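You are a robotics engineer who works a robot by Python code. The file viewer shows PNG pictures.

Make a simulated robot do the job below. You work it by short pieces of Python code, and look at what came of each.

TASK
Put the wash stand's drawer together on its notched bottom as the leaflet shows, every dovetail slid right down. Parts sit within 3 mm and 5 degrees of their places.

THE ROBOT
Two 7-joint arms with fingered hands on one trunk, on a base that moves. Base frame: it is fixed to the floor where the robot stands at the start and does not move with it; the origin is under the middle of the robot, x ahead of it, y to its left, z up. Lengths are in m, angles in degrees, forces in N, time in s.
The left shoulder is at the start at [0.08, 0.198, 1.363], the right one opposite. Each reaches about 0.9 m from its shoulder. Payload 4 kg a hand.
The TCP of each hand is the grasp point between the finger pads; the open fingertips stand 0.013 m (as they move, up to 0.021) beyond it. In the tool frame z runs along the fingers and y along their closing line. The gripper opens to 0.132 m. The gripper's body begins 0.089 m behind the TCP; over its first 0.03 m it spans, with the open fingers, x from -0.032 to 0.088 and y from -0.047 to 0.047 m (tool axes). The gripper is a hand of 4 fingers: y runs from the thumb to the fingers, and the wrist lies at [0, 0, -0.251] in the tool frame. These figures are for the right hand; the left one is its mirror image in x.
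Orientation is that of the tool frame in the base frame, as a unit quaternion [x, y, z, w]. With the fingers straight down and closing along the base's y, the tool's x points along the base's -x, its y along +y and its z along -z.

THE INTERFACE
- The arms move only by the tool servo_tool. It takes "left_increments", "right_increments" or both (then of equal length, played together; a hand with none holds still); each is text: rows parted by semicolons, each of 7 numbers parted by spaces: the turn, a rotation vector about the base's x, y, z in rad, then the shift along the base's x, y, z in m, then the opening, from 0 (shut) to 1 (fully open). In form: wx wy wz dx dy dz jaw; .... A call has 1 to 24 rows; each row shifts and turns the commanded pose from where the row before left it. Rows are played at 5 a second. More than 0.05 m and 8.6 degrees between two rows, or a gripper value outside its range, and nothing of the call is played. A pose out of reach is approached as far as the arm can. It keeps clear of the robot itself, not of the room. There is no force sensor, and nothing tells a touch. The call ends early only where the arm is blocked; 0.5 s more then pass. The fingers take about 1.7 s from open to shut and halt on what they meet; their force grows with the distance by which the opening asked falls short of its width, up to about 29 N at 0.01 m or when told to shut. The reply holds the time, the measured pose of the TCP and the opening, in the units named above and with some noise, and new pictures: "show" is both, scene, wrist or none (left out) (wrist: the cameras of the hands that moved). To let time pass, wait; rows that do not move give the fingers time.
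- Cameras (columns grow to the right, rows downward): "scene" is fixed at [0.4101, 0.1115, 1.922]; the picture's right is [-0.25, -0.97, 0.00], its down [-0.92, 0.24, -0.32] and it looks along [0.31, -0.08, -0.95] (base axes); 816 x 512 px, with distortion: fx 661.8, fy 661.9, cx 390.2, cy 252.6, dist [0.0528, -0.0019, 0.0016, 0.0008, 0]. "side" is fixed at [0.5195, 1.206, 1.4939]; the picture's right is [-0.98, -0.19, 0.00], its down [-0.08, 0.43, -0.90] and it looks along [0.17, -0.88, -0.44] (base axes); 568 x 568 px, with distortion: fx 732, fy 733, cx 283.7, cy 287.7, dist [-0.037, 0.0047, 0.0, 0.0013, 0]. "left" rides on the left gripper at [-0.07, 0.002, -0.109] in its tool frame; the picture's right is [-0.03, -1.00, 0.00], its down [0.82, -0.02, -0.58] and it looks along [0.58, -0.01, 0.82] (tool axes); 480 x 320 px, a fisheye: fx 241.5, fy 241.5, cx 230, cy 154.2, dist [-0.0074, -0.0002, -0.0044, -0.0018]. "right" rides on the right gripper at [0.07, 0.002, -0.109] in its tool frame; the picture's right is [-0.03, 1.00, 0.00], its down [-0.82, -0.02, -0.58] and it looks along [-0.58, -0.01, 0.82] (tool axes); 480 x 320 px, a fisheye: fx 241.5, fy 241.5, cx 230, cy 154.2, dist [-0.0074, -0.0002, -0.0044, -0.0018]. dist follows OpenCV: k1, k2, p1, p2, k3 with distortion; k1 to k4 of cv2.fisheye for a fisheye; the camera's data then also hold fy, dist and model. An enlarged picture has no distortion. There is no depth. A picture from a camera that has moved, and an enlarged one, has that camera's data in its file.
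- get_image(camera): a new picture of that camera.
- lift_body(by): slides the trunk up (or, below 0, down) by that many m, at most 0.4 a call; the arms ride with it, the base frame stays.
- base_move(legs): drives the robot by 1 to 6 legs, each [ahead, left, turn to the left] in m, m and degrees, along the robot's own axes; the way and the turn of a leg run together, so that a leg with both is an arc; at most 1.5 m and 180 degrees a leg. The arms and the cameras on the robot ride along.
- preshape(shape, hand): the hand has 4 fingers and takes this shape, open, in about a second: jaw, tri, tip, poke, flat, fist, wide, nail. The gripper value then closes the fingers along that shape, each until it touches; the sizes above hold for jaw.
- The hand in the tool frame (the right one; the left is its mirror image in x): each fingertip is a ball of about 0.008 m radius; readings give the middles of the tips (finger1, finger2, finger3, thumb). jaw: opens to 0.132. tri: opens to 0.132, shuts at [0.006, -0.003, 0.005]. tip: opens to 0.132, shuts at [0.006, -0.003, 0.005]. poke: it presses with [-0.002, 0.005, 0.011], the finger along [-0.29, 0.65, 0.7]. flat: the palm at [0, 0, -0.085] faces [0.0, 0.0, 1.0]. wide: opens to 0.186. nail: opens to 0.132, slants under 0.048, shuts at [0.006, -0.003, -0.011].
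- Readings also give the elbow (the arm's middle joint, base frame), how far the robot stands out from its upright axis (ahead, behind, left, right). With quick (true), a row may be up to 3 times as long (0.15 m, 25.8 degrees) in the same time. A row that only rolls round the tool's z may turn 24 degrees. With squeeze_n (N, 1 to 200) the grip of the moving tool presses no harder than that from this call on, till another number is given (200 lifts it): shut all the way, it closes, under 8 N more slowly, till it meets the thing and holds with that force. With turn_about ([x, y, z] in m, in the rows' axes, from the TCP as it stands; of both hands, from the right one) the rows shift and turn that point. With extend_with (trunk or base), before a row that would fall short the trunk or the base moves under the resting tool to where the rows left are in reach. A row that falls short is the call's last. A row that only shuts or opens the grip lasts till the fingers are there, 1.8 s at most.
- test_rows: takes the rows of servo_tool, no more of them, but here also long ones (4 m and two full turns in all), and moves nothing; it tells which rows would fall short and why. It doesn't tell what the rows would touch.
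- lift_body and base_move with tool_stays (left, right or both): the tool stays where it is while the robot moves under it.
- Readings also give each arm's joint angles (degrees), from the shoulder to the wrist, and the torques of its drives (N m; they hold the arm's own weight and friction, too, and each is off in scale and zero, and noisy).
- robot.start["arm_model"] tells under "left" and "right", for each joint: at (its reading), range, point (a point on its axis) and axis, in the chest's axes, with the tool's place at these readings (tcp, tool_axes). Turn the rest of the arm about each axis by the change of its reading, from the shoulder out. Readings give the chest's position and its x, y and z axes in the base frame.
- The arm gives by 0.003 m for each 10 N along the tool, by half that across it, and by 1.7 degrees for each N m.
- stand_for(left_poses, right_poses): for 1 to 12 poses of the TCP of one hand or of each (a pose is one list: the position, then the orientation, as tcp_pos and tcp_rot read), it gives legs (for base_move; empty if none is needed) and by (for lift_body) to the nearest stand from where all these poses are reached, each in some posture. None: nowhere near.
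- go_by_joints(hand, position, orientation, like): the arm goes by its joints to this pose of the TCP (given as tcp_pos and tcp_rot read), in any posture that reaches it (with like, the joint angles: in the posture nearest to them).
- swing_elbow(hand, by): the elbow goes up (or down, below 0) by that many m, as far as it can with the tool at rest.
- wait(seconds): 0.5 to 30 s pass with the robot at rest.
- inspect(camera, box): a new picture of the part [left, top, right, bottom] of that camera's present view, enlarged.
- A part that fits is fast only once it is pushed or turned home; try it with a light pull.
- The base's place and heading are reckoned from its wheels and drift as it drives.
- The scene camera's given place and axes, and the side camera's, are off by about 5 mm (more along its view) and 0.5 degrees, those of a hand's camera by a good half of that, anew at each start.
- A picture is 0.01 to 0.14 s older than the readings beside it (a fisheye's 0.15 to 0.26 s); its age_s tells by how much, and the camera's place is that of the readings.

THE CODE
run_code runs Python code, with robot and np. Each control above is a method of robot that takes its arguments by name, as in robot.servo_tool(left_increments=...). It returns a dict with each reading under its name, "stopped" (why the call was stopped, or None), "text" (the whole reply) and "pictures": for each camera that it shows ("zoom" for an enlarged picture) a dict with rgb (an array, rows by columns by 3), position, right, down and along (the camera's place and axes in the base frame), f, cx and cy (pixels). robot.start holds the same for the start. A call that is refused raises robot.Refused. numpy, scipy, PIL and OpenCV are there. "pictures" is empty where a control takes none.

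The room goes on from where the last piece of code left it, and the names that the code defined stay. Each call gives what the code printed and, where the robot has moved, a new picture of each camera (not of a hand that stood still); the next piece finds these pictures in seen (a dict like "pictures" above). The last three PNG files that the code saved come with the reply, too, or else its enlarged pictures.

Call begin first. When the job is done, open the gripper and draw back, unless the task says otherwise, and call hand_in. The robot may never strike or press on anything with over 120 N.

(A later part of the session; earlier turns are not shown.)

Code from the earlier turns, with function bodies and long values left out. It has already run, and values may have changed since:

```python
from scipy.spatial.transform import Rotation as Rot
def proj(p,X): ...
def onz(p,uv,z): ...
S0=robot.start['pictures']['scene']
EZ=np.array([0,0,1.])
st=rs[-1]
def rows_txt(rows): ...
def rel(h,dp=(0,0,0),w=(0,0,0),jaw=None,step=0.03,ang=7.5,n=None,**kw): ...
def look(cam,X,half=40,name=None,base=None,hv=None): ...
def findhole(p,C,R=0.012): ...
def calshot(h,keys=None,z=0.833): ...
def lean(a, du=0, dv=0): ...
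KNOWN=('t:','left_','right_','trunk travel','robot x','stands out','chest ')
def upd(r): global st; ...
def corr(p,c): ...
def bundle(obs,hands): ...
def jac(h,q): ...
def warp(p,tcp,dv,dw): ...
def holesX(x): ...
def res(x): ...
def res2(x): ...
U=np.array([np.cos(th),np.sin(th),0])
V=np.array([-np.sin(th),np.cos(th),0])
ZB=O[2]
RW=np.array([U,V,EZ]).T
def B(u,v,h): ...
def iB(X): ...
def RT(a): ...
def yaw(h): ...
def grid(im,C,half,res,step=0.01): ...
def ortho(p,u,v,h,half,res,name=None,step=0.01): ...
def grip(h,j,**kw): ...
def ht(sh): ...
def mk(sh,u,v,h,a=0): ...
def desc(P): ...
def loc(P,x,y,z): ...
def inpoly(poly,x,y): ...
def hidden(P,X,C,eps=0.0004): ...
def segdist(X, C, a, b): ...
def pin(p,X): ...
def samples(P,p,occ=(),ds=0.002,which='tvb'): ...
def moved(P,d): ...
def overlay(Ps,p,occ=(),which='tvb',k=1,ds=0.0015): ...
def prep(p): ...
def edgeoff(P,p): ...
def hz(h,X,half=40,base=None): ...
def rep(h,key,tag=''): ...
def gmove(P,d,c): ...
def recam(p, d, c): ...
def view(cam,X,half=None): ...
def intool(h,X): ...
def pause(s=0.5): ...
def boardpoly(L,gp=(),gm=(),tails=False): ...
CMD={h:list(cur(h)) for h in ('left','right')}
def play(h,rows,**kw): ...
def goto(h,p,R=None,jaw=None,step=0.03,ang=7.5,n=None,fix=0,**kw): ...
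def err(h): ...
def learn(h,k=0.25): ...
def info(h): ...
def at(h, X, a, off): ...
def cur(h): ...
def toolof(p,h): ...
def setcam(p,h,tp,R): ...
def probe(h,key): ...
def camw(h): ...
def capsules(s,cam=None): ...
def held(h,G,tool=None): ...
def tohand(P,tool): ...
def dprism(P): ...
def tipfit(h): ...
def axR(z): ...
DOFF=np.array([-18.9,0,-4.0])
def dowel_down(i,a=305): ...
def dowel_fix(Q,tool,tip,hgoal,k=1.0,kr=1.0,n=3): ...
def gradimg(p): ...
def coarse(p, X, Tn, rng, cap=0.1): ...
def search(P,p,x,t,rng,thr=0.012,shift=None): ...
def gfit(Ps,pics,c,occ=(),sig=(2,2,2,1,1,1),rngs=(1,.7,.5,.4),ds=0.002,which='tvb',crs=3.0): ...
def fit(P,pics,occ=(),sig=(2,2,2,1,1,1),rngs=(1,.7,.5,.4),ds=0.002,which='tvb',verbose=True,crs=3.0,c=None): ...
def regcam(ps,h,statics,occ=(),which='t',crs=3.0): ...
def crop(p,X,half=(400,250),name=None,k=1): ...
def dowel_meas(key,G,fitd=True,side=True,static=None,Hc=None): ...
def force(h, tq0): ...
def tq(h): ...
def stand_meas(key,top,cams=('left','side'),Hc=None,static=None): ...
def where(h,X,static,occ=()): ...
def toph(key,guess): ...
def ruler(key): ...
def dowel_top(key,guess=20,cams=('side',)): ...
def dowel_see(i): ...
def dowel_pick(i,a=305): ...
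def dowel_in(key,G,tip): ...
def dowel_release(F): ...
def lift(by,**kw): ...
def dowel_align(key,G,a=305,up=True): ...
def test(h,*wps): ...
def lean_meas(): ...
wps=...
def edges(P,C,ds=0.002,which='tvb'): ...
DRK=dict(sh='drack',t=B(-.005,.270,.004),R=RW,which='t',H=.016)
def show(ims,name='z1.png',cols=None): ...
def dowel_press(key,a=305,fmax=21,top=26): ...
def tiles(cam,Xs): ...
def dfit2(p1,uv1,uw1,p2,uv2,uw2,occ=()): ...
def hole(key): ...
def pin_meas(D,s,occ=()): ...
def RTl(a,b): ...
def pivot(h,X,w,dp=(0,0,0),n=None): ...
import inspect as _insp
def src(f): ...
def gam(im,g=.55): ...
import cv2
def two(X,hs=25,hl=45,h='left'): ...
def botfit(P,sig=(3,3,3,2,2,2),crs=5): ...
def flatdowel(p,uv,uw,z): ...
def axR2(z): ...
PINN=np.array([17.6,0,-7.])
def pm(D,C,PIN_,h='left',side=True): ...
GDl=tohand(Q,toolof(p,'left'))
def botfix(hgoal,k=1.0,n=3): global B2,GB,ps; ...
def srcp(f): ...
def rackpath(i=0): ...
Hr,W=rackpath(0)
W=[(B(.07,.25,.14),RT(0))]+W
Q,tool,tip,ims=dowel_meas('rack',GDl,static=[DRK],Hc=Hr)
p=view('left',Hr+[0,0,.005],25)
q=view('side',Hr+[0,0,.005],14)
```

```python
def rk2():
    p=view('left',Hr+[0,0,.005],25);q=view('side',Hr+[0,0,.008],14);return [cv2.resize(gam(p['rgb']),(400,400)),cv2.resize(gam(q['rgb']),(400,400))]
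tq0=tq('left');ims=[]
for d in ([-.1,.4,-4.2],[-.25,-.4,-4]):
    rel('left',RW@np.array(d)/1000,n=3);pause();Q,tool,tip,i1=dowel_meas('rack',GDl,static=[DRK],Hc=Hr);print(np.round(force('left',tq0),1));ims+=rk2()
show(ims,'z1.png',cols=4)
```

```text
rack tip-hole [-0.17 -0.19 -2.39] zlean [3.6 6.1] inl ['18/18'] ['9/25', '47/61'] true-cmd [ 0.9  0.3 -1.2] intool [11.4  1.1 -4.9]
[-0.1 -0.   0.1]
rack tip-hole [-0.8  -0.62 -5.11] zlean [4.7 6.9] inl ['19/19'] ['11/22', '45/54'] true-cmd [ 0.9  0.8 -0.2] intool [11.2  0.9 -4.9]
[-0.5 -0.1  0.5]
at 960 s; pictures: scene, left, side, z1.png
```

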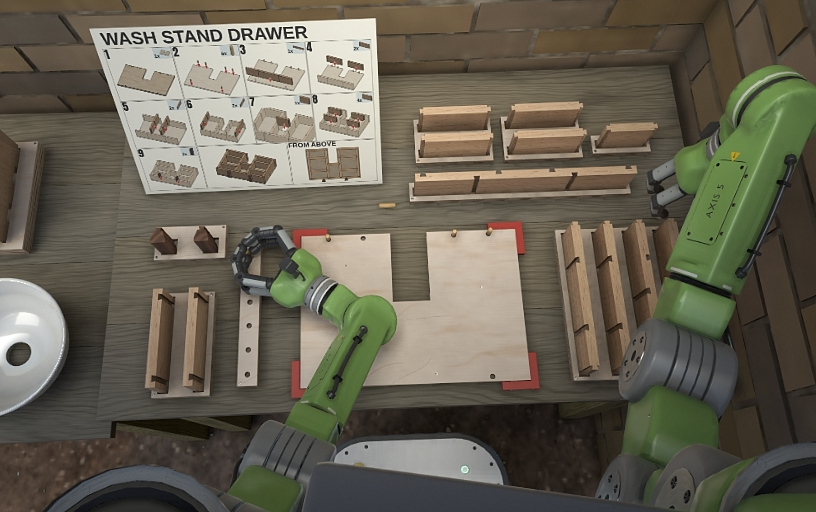

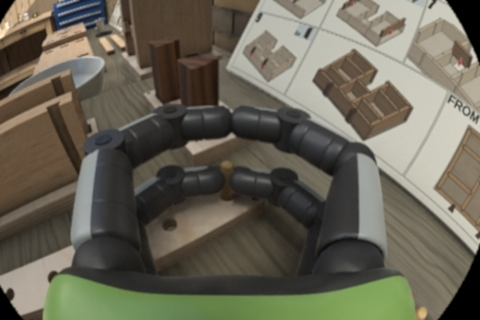

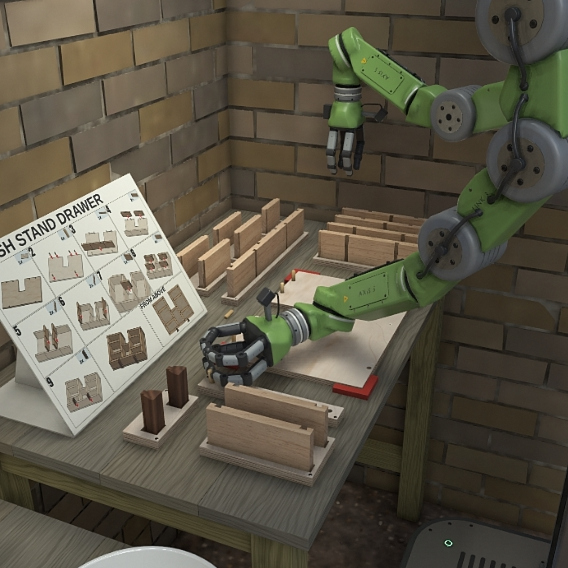

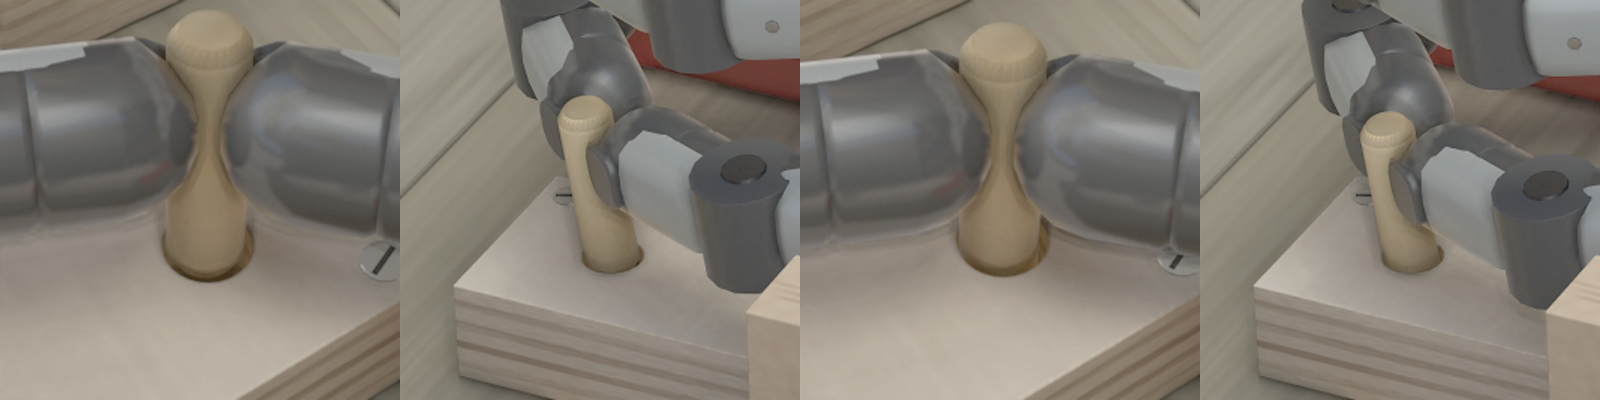

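```python
def rack_release():
    rel('left',-EZ*.0012,n=1);pause();rel('left',jaw=.14,n=4);grip('left',.14);pause();ims=rk2();rel('left',EZ*.04,step=.008);return ims
ims=rack_release()
for w in W[5:1:-1]: goto('left',*w,step=.025)
goto('left',B(.10,.10,.10),RT(300));pause()
X=B(.187,.035,-.008);p1=view('side',X,30);p2=view('left',X,40);p3=view('scene',X,45)
show(ims+[gam(p1['rgb']),gam(p2['rgb'])],'z1.png',cols=4)
ortho(p3,.195,.03,-.0077,(.07,.05) if False else .06,.00012,'z2.png')
```

```text
Traceback (most recent call last):
  File "code128", line 8, in <module>
    ortho(p3,.195,.03,-.0077,(.07,.05) if False else .06,.00012,'z2.png')
    ~~~~~^^^^^^^^^^^^^^^^^^^^^^^^^^^^^^^^^^^^^^^^^^^^^^^^^^^^^^^^^^^^^^^^
  File "code22", line 29, in ortho
    im,_=rect(p,B(u,v,h),half,res);im=grid(im,B(u,v,h),half,res,step)
         ~~~~^^^^^^^^^^^^^^^^^^^^^
  File "code14", line 5, in rect
    nx,ny=int(2*half[0]/res),int(2*half[1]/res)
                ~~~~^^^
TypeError: 'float' object is not subscriptable
at 973 s; pictures: scene, left, side, z1.png
```

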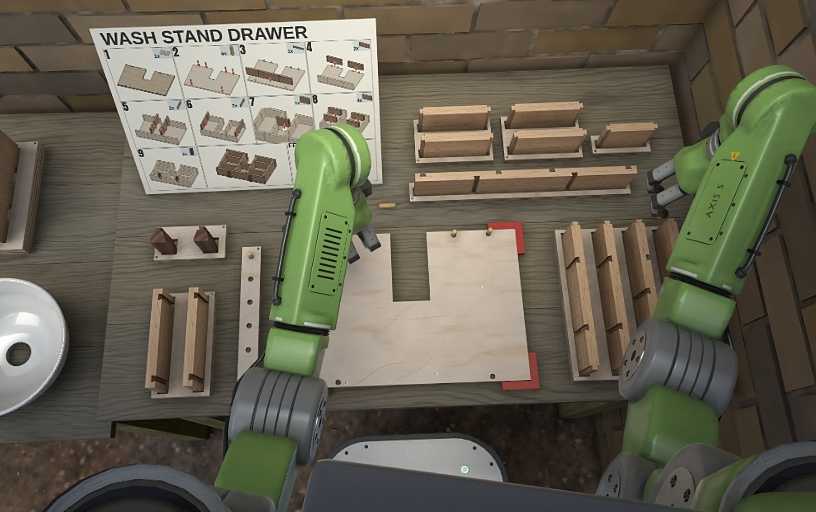

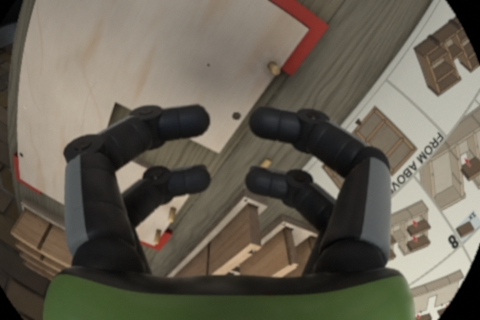

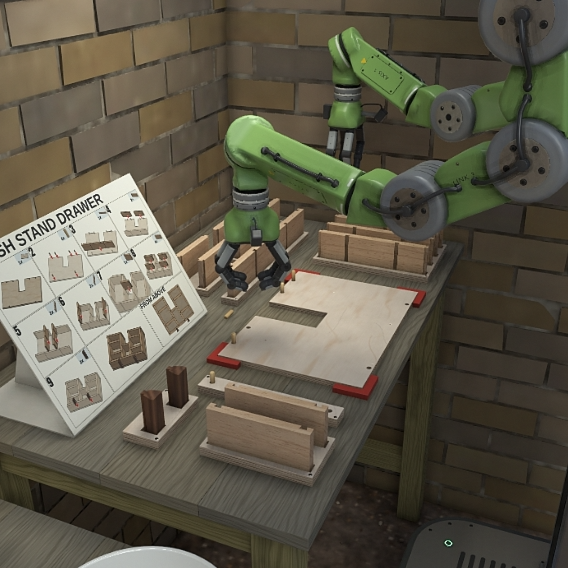

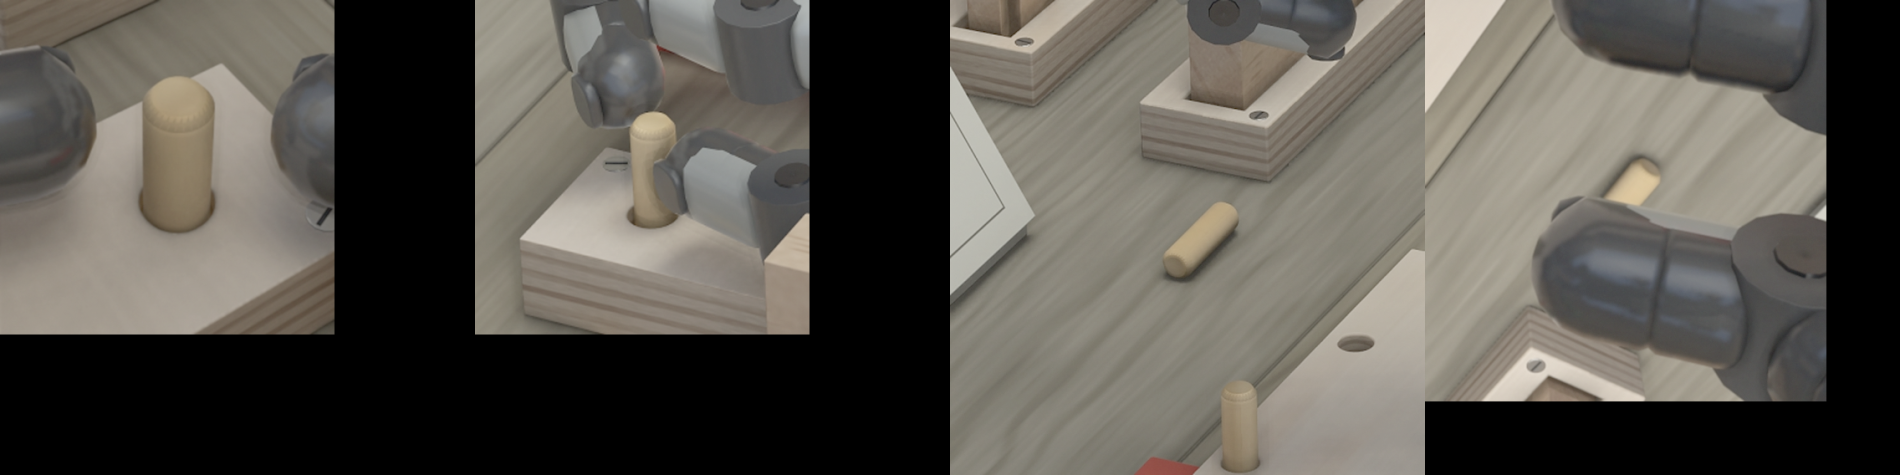

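```python
D=flatdowel(p1,(272.6,313),(327.6,258),ZB-.0077);D=fit(D,[p1,p3],sig=(1,1,.1,.1,.1,3),crs=1,verbose=False);print(iB(D['t'])*1000,iB(loc(D,0,0,-30))*1000,D['inl'])
k=568/475
for nm,uv,h in [('leaf low corner',(1028-950,232),-.0117),('leaf low2',(950-950,303),-.0117),('rack c1',(1142-950,156),-.0117),('rack c2',(1269-950,180),-.0117)]: print(nm,np.round(iB(onz(p1,np.array(uv)*k,ZB+h))*1000,1))
tp,R=cur('left');q=view('side',tp+[0,0,.04],70);im=gam(q['rgb']).copy()
for y in range(-80,81,10):
    for z in range(-100,11,10):
        u,v=proj(q,tp+R@np.array([-18,y,z])/1000)[0];cv2.circle(im,(int(u),int(v)),2,(255,0,0) if y==0 or z==0 else (0,255,255),-1)
show([cv2.resize(im,(900,900))],'z1.png')
ortho(p3,.195,.03,-.0077,(.07,.05),.00014,'z2.png');
```

```text
len 25.58766503555779
[185.4056  48.1493  -7.6993] [185.8188  18.1521  -7.7023] ['60/108', '85/112']
leaf low corner [230.   40.3 -11.7]
leaf low2 [229.9  79.6 -11.7]
rack c1 [223.   -6.8 -11.7]
rack c2 [187.7  -7.5 -11.7]
at 973 s; pictures: z1.png, z2.png
```

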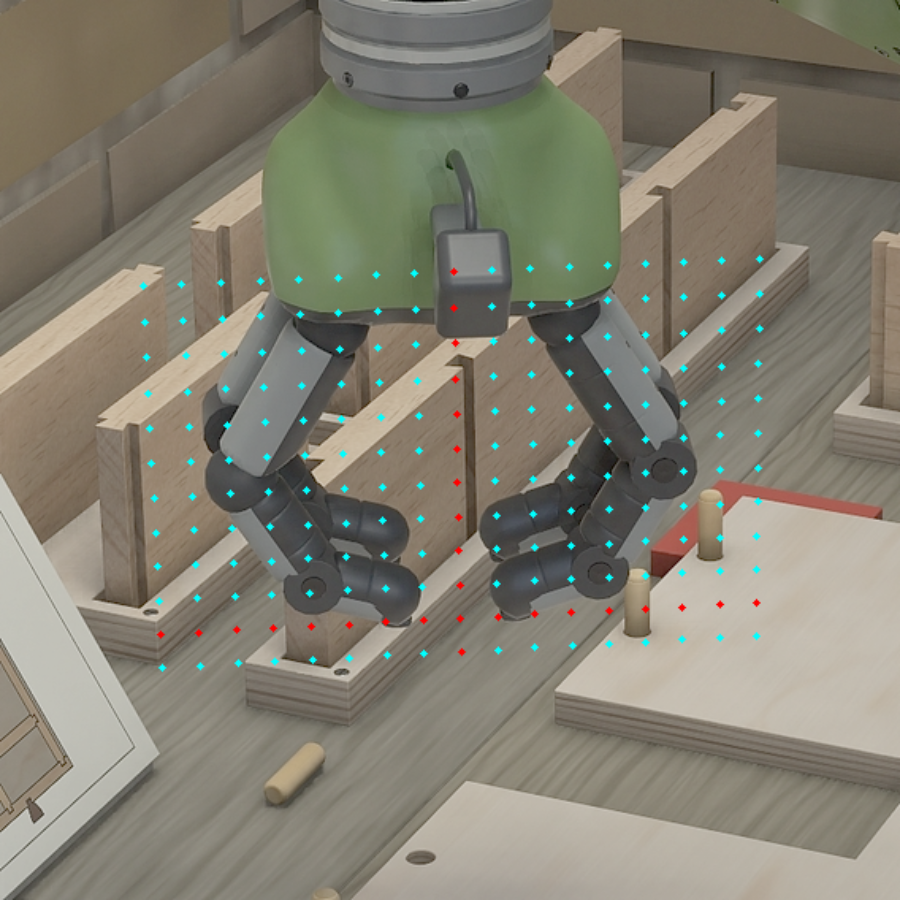

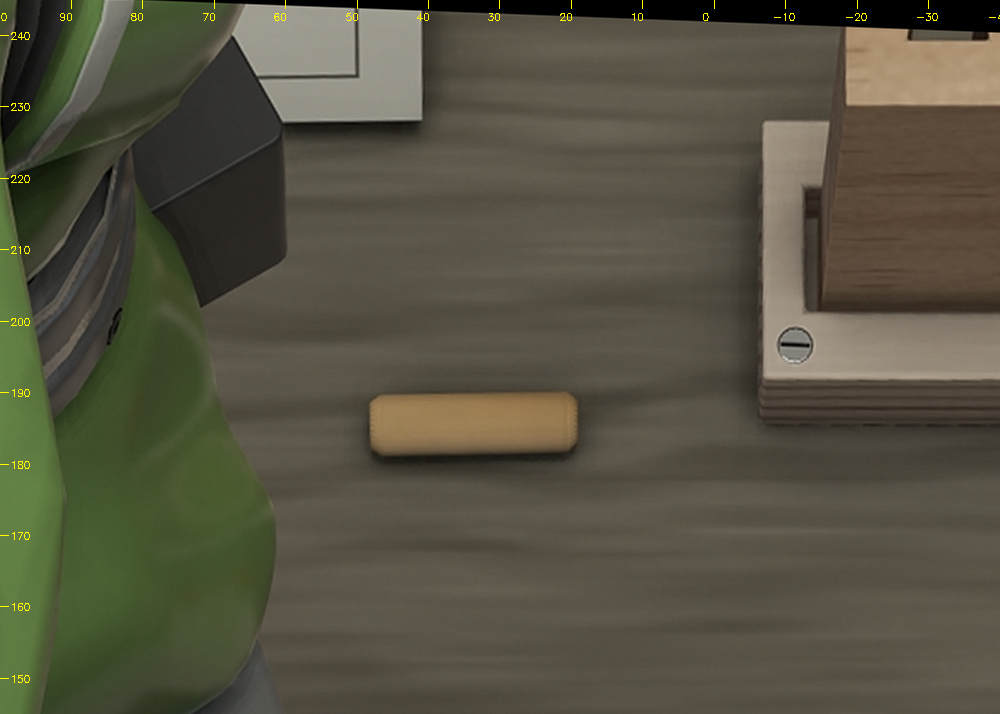

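```python
C=loc(D,0,0,-7.5);Rp_=Rot.from_rotvec(-V*np.radians(2)).as_matrix()@RT(273);print(Rp_[:,2]@RW)
yv=Rp_.T@U;print(yv);OFF=PINN+yv*4.2
W=[at('left',C+[-.01,0,.08],Rp_,OFF),at('left',C+[0,0,.03],Rp_,OFF)]
if test('left',*W,at('left',C,Rp_,OFF)):
    for w in W: goto('left',*w,step=.015)
    pause();learn('left');goto('left',*at('left',C+[0,0,.012],Rp_,OFF),step=.005);pause();info('left')
    e,ims=pm(D,C,OFF);show(ims+[gam(view('side',B(.22,.06,.02),40)['rgb'])],'z1.png',cols=3)
```

```text
[ 0.0349  0.     -0.9994]
[ 0.0523 -0.998   0.0349]
test left [181.  58. -15.] every row is in reach
left uvh [180.3  58.6  -2. ] yaw 273.06 lean 1.63 0.06 err [-0.3  0.3  0.7] [0.06 0.37 0.06] w 0.0172 q [-15.1, 24.3, 22.7, 34.1, 150.8, 95.1, -10.4] chest 1.4062
['97/109'] target-pinch [-0.66  0.2  11.94] reg [ 0.4 -0.4  0. ]
at 979 s; pictures: scene, left, side, z1.png
```

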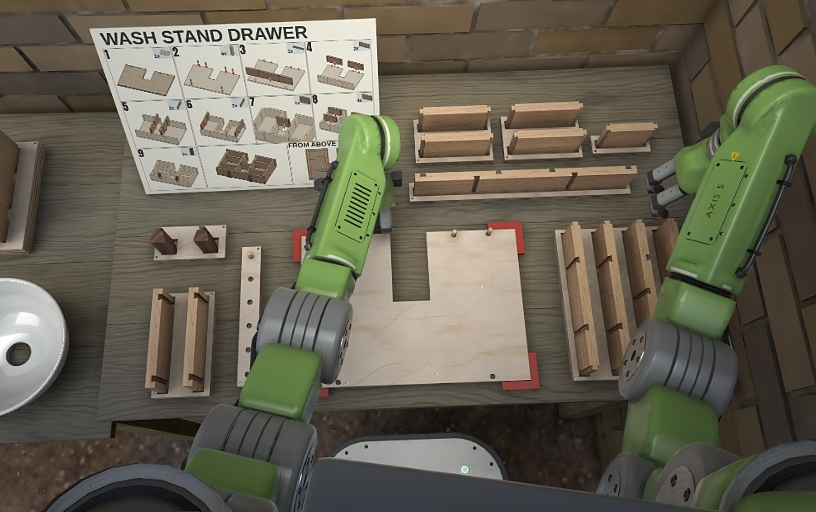

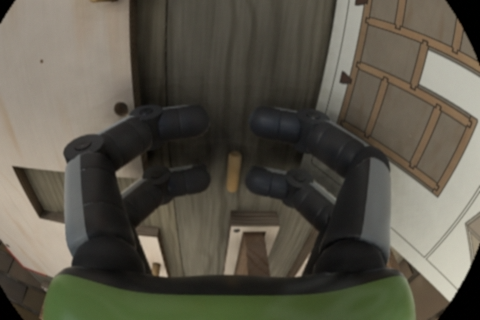

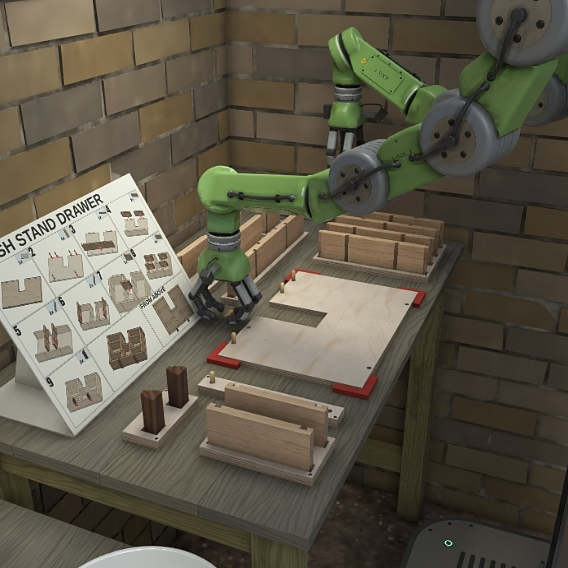

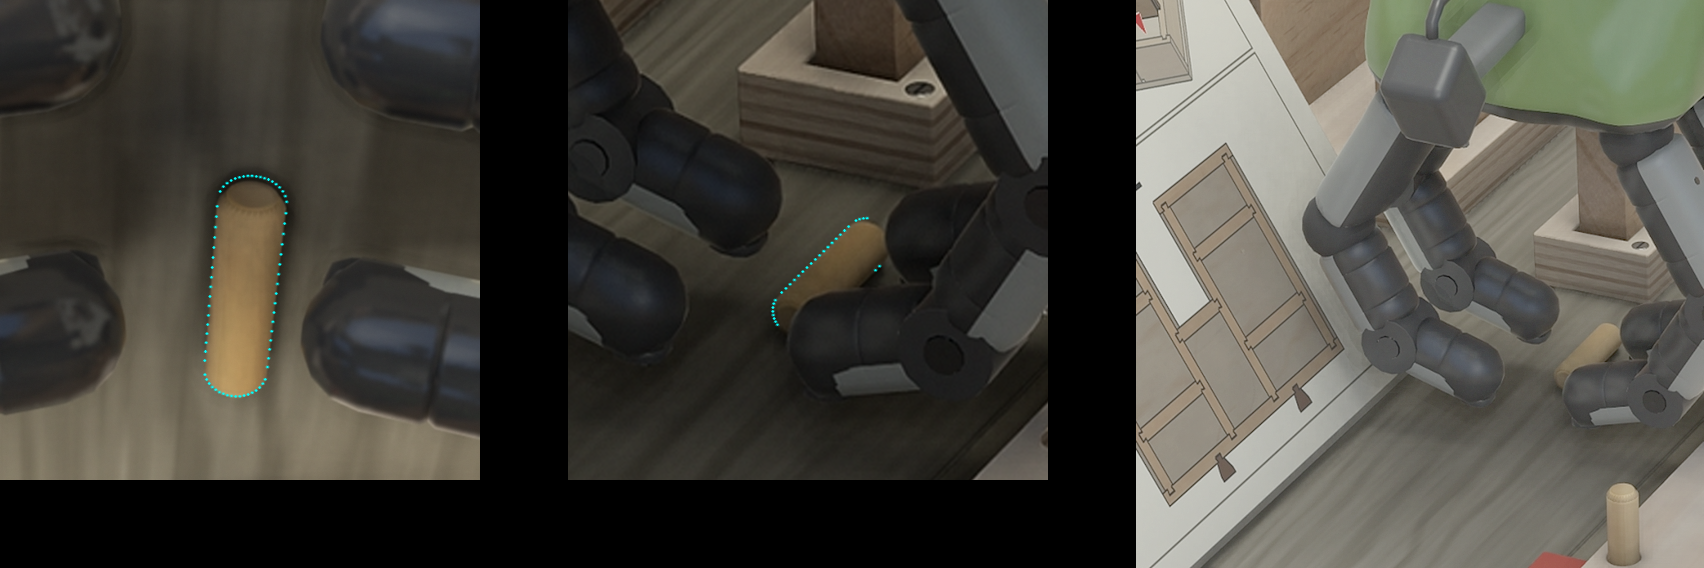

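```python
tq0=tq('left');rel('left',CMD['left'][1]@np.array([e[0],e[1]*.5,e[2]-4])/1000,n=3);pause();print(np.round(force('left',tq0),1))
for k in range(6):
    rel('left',-EZ*.0012,n=1);pause();F=force('left',tq0);print(np.round(F,1),np.round(iB(CMD['left'][0])*1000,1))
    if F[2]>3.: break
e,ims=pm(D,C,OFF)
def heldfit(Q):
    p=view('left',loc(Q,0,0,-12),40);q=view('side',loc(Q,0,0,-12),25)
    Q=fit(Q,[p,q],sig=(2,2,2,8,8,8),crs=2,c=loc(Q,0,0,-8),verbose=False);G=tohand(Q,toolof(p,'left'));print(G['t']*1000,G['R'][:,2],Q['inl'])
    return G,[overlay([Q],p),overlay([Q],q)]
GD0=dict(GDl)
if e[2]<1.5:
    grip('left',0,squeeze_n=5);pause();print(st['left_fingertips'])
    rel('left',EZ*.024,step=.008);pause();print(st['left_fingertips'])
    GDl,i2=heldfit(held('left',GD0));ims+=i2
show(ims,'z1.png',cols=4)
```

```text
[-0.7  0.1  0.7]
[-1.1  0.4  1.3] [180.8  58.9 -11.9]
[-0.6  0.3  0.8] [180.8  58.9 -13.1]
[-0.8  0.2  2.9] [180.8  58.9 -14.3]
[-1.4  0.3  4.6] [180.8  58.9 -15.5]
['78/100'] target-pinch [1.74 0.41 0.95] reg [ 0.4 -0.6 -0.4]
[[-0.0186, 0.005, -0.012], [0.0182, 0.0092, -0.0114], [0.0181, -0.0089, -0.0117], [-0.0187, -0.006, -0.0116]]
[[-0.0186, 0.005, -0.012], [0.0182, 0.0092, -0.0114], [0.0181, -0.0089, -0.0117], [-0.0187, -0.006, -0.0116]]
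[11.6204  0.1032 -6.4147] [-0.999  -0.0009 -0.0449] ['42/44', '1/2']
at 988 s; pictures: scene, left, side, z1.png
```

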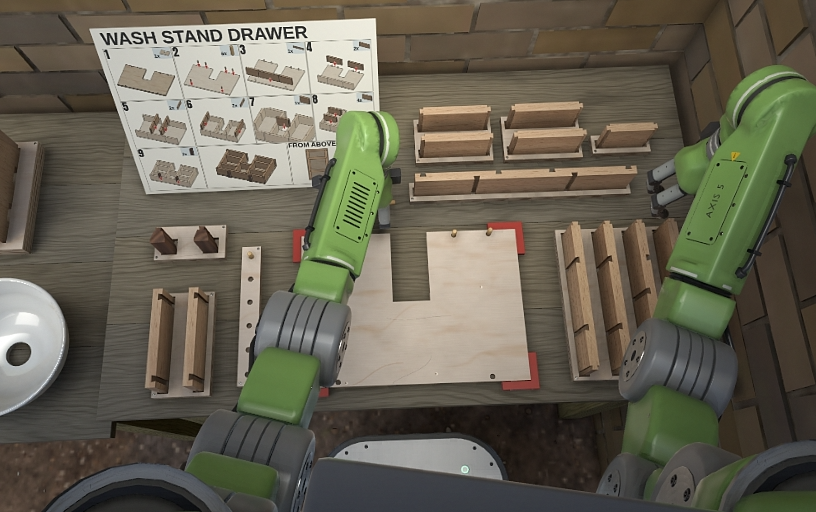

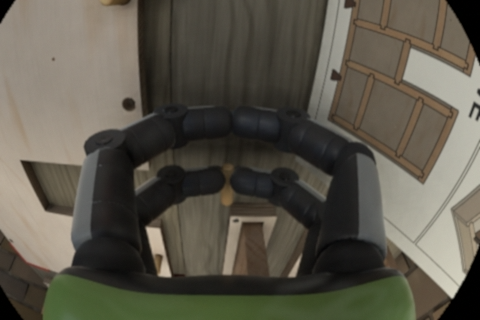

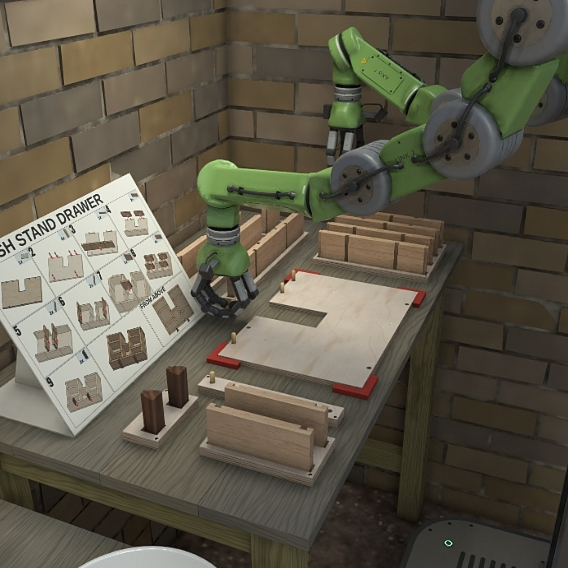

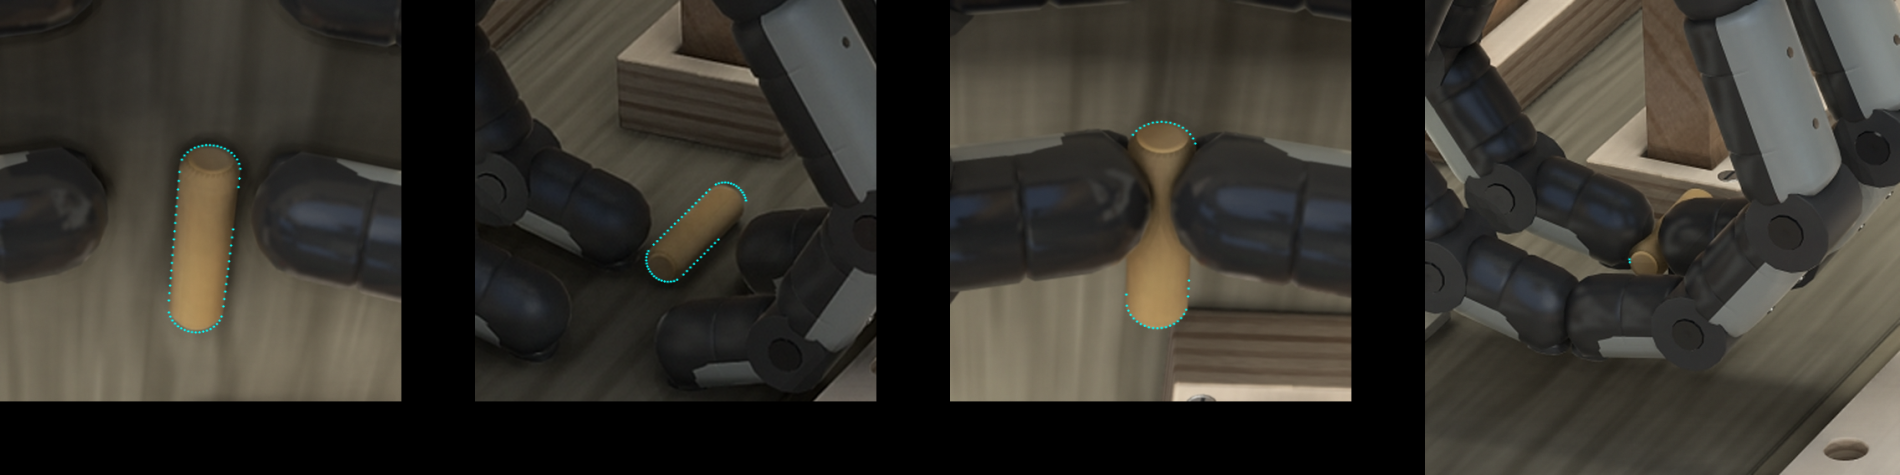

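```python
rel('left',EZ*.05-U*.02,step=.012)
Hr,W=rackpath(1);W=W[1:]
if test('left',*W):
    for w in W[:-1]: goto('left',*w,step=.02,ang=6)
    goto('left',*W[-1],step=.008);pause();info('left')
    Q,tool,tip,ims=dowel_meas('rack',GDl,static=[DRK],Hc=Hr)
    rel('left',RW@np.array([-tip[0]*.8,-tip[1]*.8,3-tip[2]])/1000,n=3);pause();Q,tool,tip,i2=dowel_meas('rack',GDl,static=[DRK],Hc=Hr)
    show(ims+i2+rk2(),'z1.png',cols=4)
```

```text
test left [ 61. 278.  57.] every row is in reach
left uvh [ 60.5 279.2  55.8] yaw 234.33 lean 32.35 46.70 err [-0.4  1.  -0.9] [-0.29  0.35  0.28] w 0.0 q [-25.9, -20.2, 33.1, 49.9, 64.3, 94.2, -1.9] chest 1.4055
rack tip-hole [ 0.29  1.19 11.41] zlean [2.9 8.1] inl ['59/59'] ['26/43', '69/83'] true-cmd [ 0.6  1.8 -1.1] intool [11.2  1.2 -5. ]
rack tip-hole [0.21 0.08 2.83] zlean [3.7 6.5] inl ['51/51'] ['35/46', '37/74'] true-cmd [ 0.6  1.6 -0.6] intool [11.8  0.3 -5.3]
at 1002 s; pictures: scene, left, side, z1.png
```

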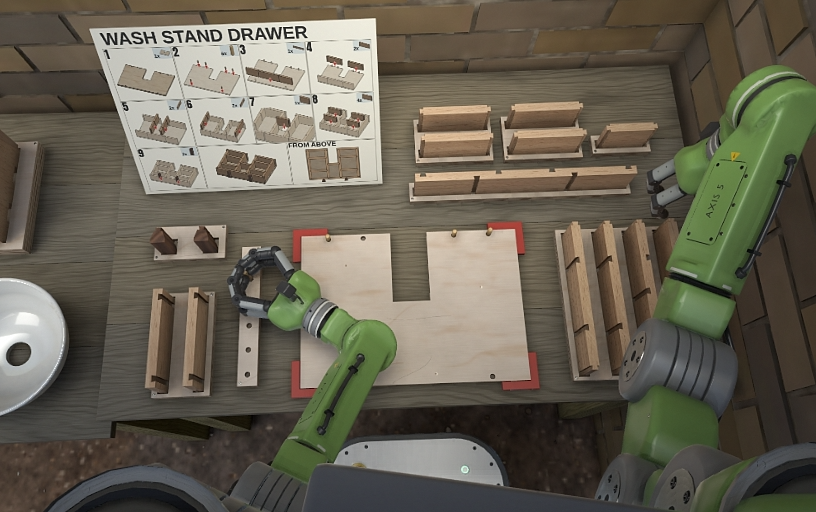

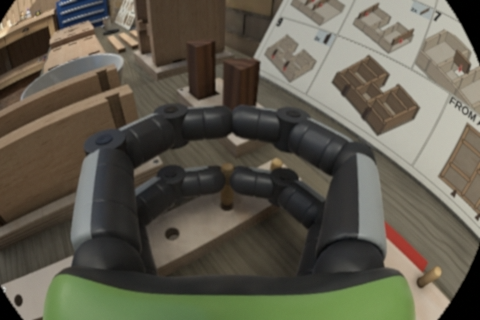

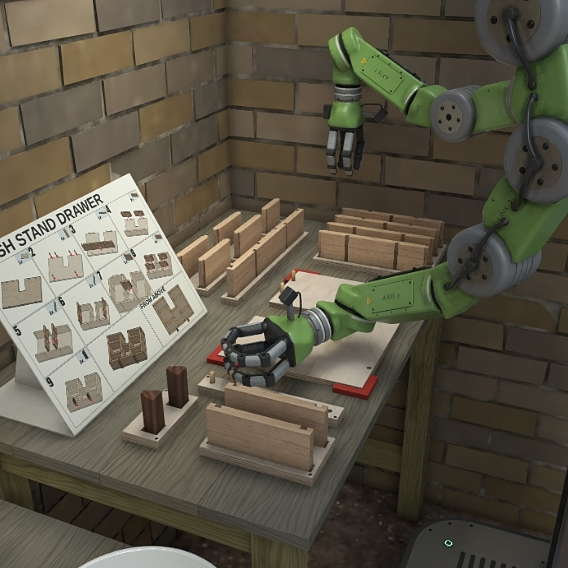

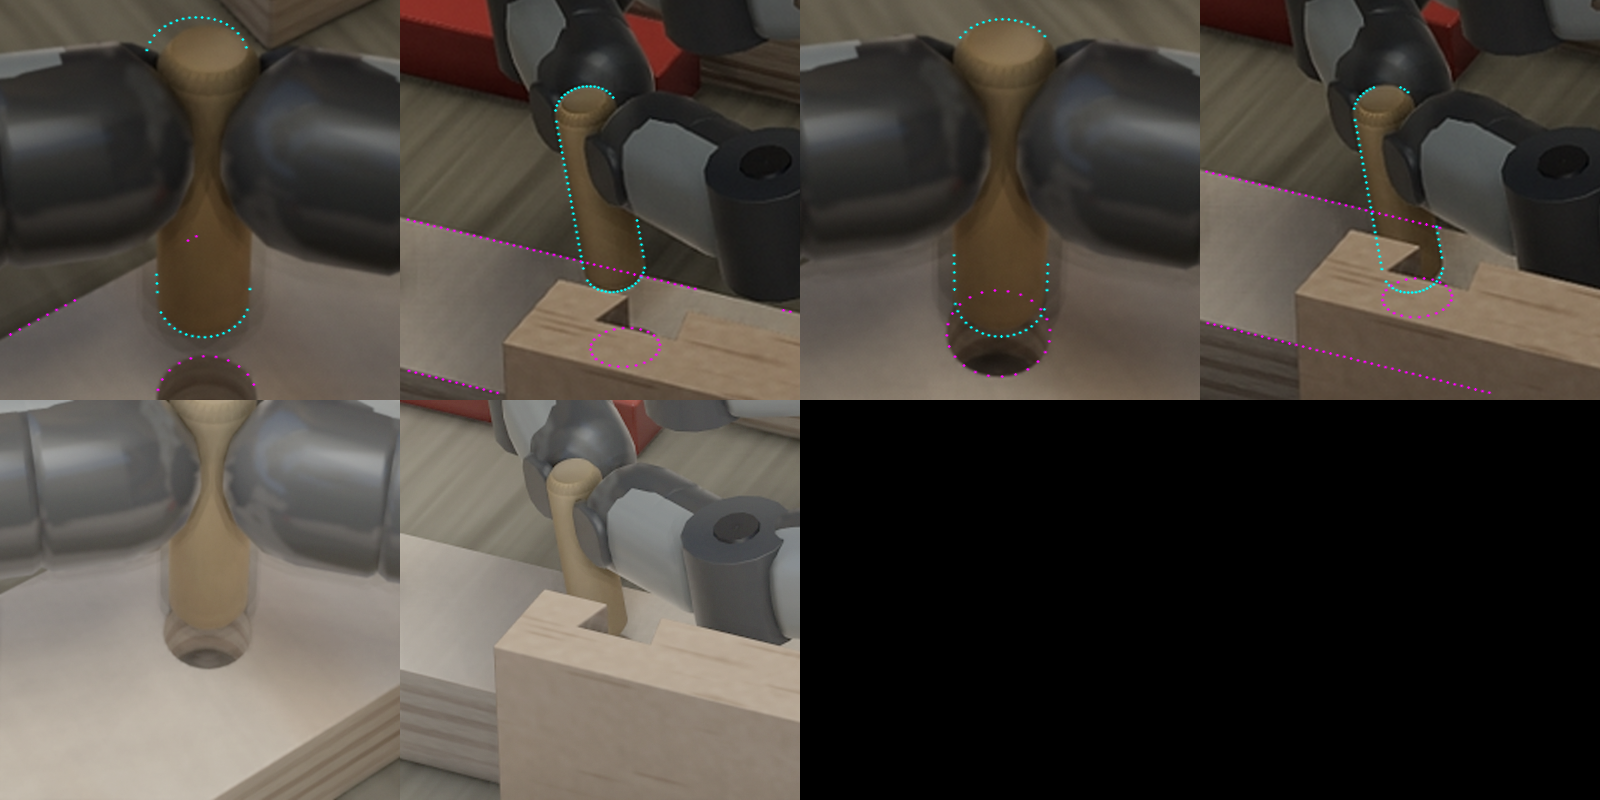

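```python
tq0=tq('left');ims=[]
for d in ([-.3,-.3,-4.8],[-.2,-.3,-3.6]):
    rel('left',RW@np.array(d)/1000,n=3);pause();Q,tool,tip,i1=dowel_meas('rack',GDl,static=[DRK],Hc=Hr);F=force('left',tq0);print(np.round(F,1));ims+=rk2()[:1]
if tip[2]<-4 and F[2]<2: ims+=rack_release()
show(ims,'z1.png',cols=4)
```

```text
rack tip-hole [ 0.05  0.1  -1.64] zlean [4.  6.1] inl ['46/47'] ['23/44', '40/63'] true-cmd [0.9 1.6 0. ] intool [12.1  0.3 -5.2]
[ 0.1 -0.   0.1]
rack tip-hole [-0.28 -0.21 -5.08] zlean [3.9 6.8] inl ['44/45'] ['17/21', '30/53'] true-cmd [0.7 1.8 0.1] intool [12.1  0.4 -5. ]
[ 0.1 -0.1  0.5]
at 1010 s; pictures: scene, left, side, z1.png
```

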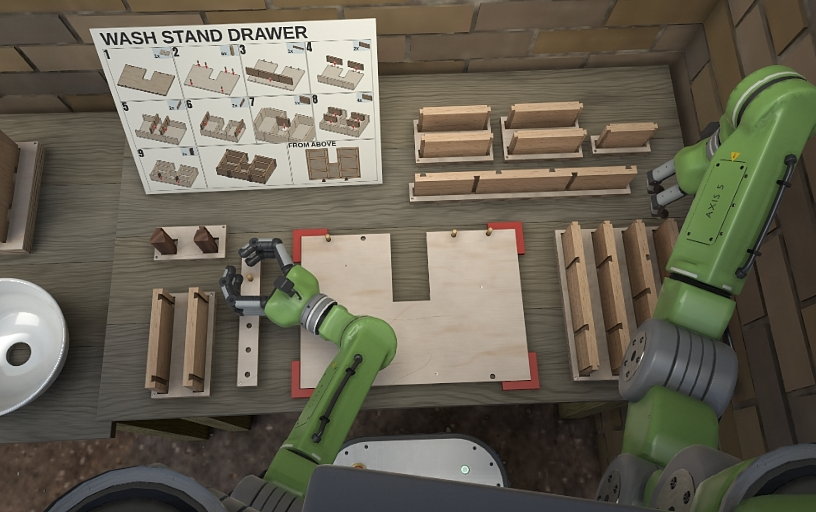

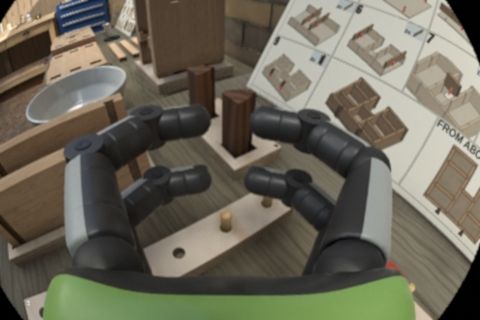

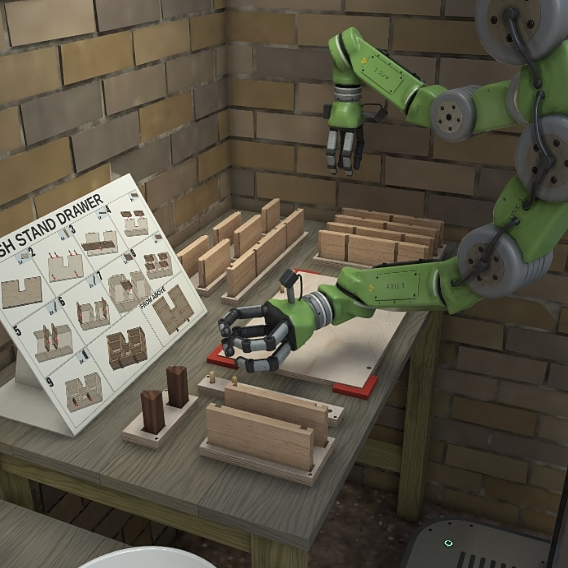

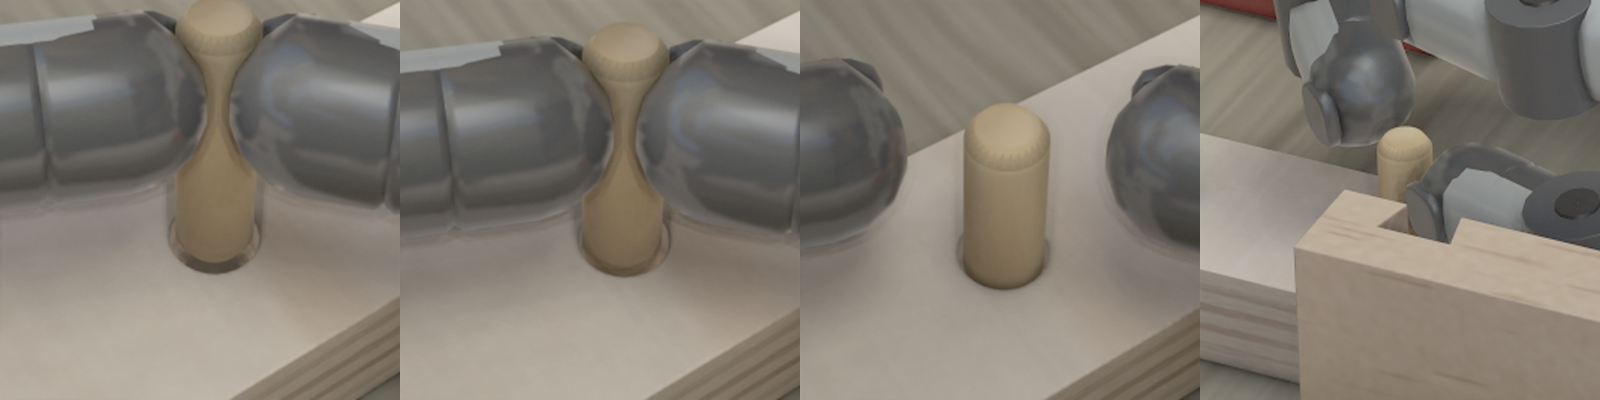

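```python
for w in W[4:0:-1]: goto('left',*w,step=.025)
goto('left',B(.057,.117,.10),RT(290));goto('left',B(.01,.19,.15),RT(350));info('left')
goto('right',B(.01,-.2,.17),RT(180));info('right')
PF=B(.19,.074,0);PF[2]=-.003;qF=Rot.from_matrix(RT(350)).as_quat()
r=robot.stand_for(left_poses=[list(PF)+list(qF),list(PF+[0,0,.1])+list(qF)]);print(r['text'])
print(st['stands out'],st['robot x, y, heading'],st['trunk travel left (down, up)'])
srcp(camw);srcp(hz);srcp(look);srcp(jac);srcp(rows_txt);print(KNOWN)
```

```text
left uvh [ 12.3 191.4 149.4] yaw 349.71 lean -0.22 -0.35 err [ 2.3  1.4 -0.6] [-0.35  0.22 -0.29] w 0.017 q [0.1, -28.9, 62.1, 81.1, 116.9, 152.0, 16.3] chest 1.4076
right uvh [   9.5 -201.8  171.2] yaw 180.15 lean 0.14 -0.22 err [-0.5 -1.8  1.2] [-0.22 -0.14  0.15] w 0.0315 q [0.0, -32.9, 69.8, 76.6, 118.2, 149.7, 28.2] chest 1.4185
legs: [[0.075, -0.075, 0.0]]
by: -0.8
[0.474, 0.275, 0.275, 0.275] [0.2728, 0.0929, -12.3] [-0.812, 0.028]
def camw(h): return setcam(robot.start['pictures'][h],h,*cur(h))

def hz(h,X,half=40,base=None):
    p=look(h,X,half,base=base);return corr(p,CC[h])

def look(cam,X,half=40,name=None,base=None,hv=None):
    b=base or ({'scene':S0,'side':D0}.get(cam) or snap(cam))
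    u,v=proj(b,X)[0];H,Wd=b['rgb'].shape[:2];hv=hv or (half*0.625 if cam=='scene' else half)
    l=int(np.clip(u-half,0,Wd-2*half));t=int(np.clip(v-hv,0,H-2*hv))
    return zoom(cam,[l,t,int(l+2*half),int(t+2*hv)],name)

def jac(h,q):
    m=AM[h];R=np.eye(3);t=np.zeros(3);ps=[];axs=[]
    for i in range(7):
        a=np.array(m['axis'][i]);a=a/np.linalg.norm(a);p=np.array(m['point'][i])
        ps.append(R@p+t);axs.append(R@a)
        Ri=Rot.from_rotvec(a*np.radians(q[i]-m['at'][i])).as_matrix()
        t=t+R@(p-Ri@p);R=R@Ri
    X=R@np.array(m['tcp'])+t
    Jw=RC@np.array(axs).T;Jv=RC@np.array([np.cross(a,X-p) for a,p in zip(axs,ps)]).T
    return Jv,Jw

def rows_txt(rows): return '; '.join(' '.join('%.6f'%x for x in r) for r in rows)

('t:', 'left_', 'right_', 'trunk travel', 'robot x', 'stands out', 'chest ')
at 1022 s; pictures: scene, right, left, side
```

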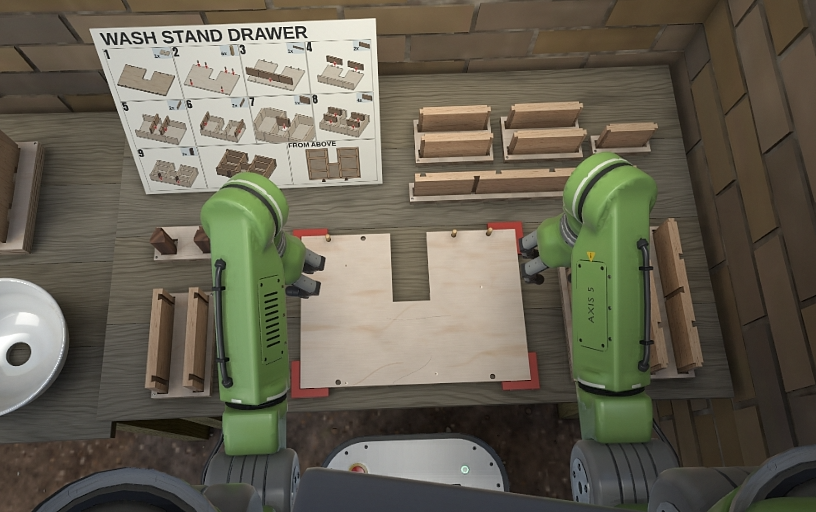

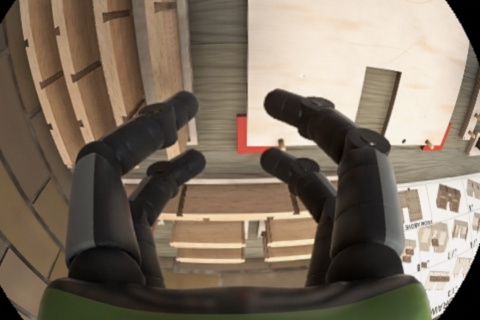

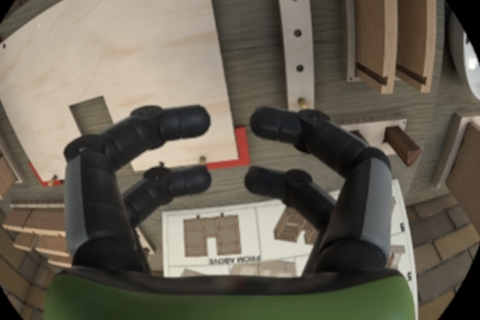

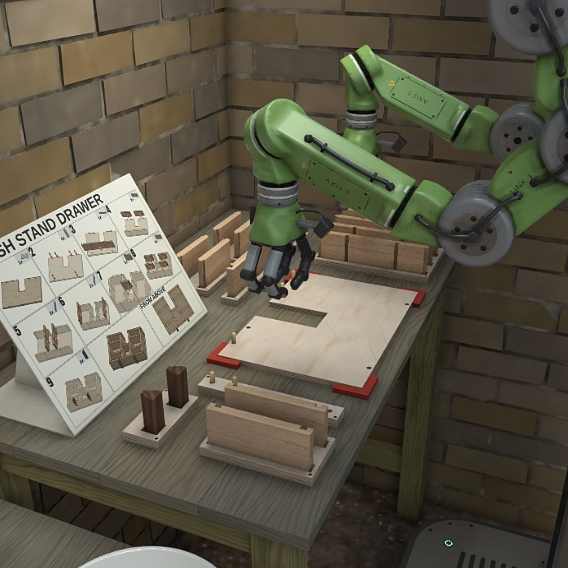

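```python
def resync():
    ps={h:[] for h in CMD}
    for k in range(4):
        pause()
        for h in CMD: ps[h].append(cur(h))
    for h in CMD:
        CMD[h][0]=np.mean([p for p,R in ps[h]],0);CMD[h][1]=Rot.from_matrix([R for p,R in ps[h]]).mean().as_matrix()
def drive(legs,**kw):
    r=upd(robot.base_move(legs=legs,**kw));resync();print('base',st['robot x, y, heading'],np.round(iB(np.array(st['chest position'])),4),'out',st['stands out']);return r
r=drive([[-.31,0,0]]);print({k:v for k,v in r['pictures']['scene'].items() if k!='rgb'});print({k:v for k,v in S0.items() if k in('position','along')})
info('left');info('right')
```

```text
base [-0.0369, 0.1561, -12.2] [-0.7132 -0.0051  0.5874] out [0.475, 0.275, 0.275, 0.275]
{'position': array([0.4101, 0.1115, 1.922 ]), 'right': array([-0.2529, -0.9675,  0.    ]), 'down': array([-0.918 ,  0.2399, -0.3159]), 'along': array([ 0.3057, -0.0799, -0.9488]), 'f': 661.8, 'cx': 390.2, 'cy': 252.6, 'fy': 661.9, 'dist': array([ 0.0528, -0.0019,  0.0016,  0.0008,  0.    ]), 'model': 'radial', 'age_s': 0.033}
{'position': array([0.4101, 0.1115, 1.922 ]), 'along': array([ 0.3057, -0.0799, -0.9488])}
left uvh [-301.6  193.3  148.5] yaw 349.96 lean -0.22 -0.35 err [ 0.5  0.7 -0.4] [-0.    0.09 -0.  ] w 0.017 q [0.1, -25.4, 54.8, 85.1, 116.2, 152.8, 15.4] chest 1.4181
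right uvh [-299.  -202.6  169.8] yaw 180.51 lean -0.10 -0.13 err [ 1.1 -0.4 -0.7] [-0.    0.03 -0.  ] w 0.0315 q [0.1, -32.7, 69.6, 76.5, 118.4, 149.6, 28.1] chest 1.4181
at 1026 s; pictures: scene, right, left, side
```

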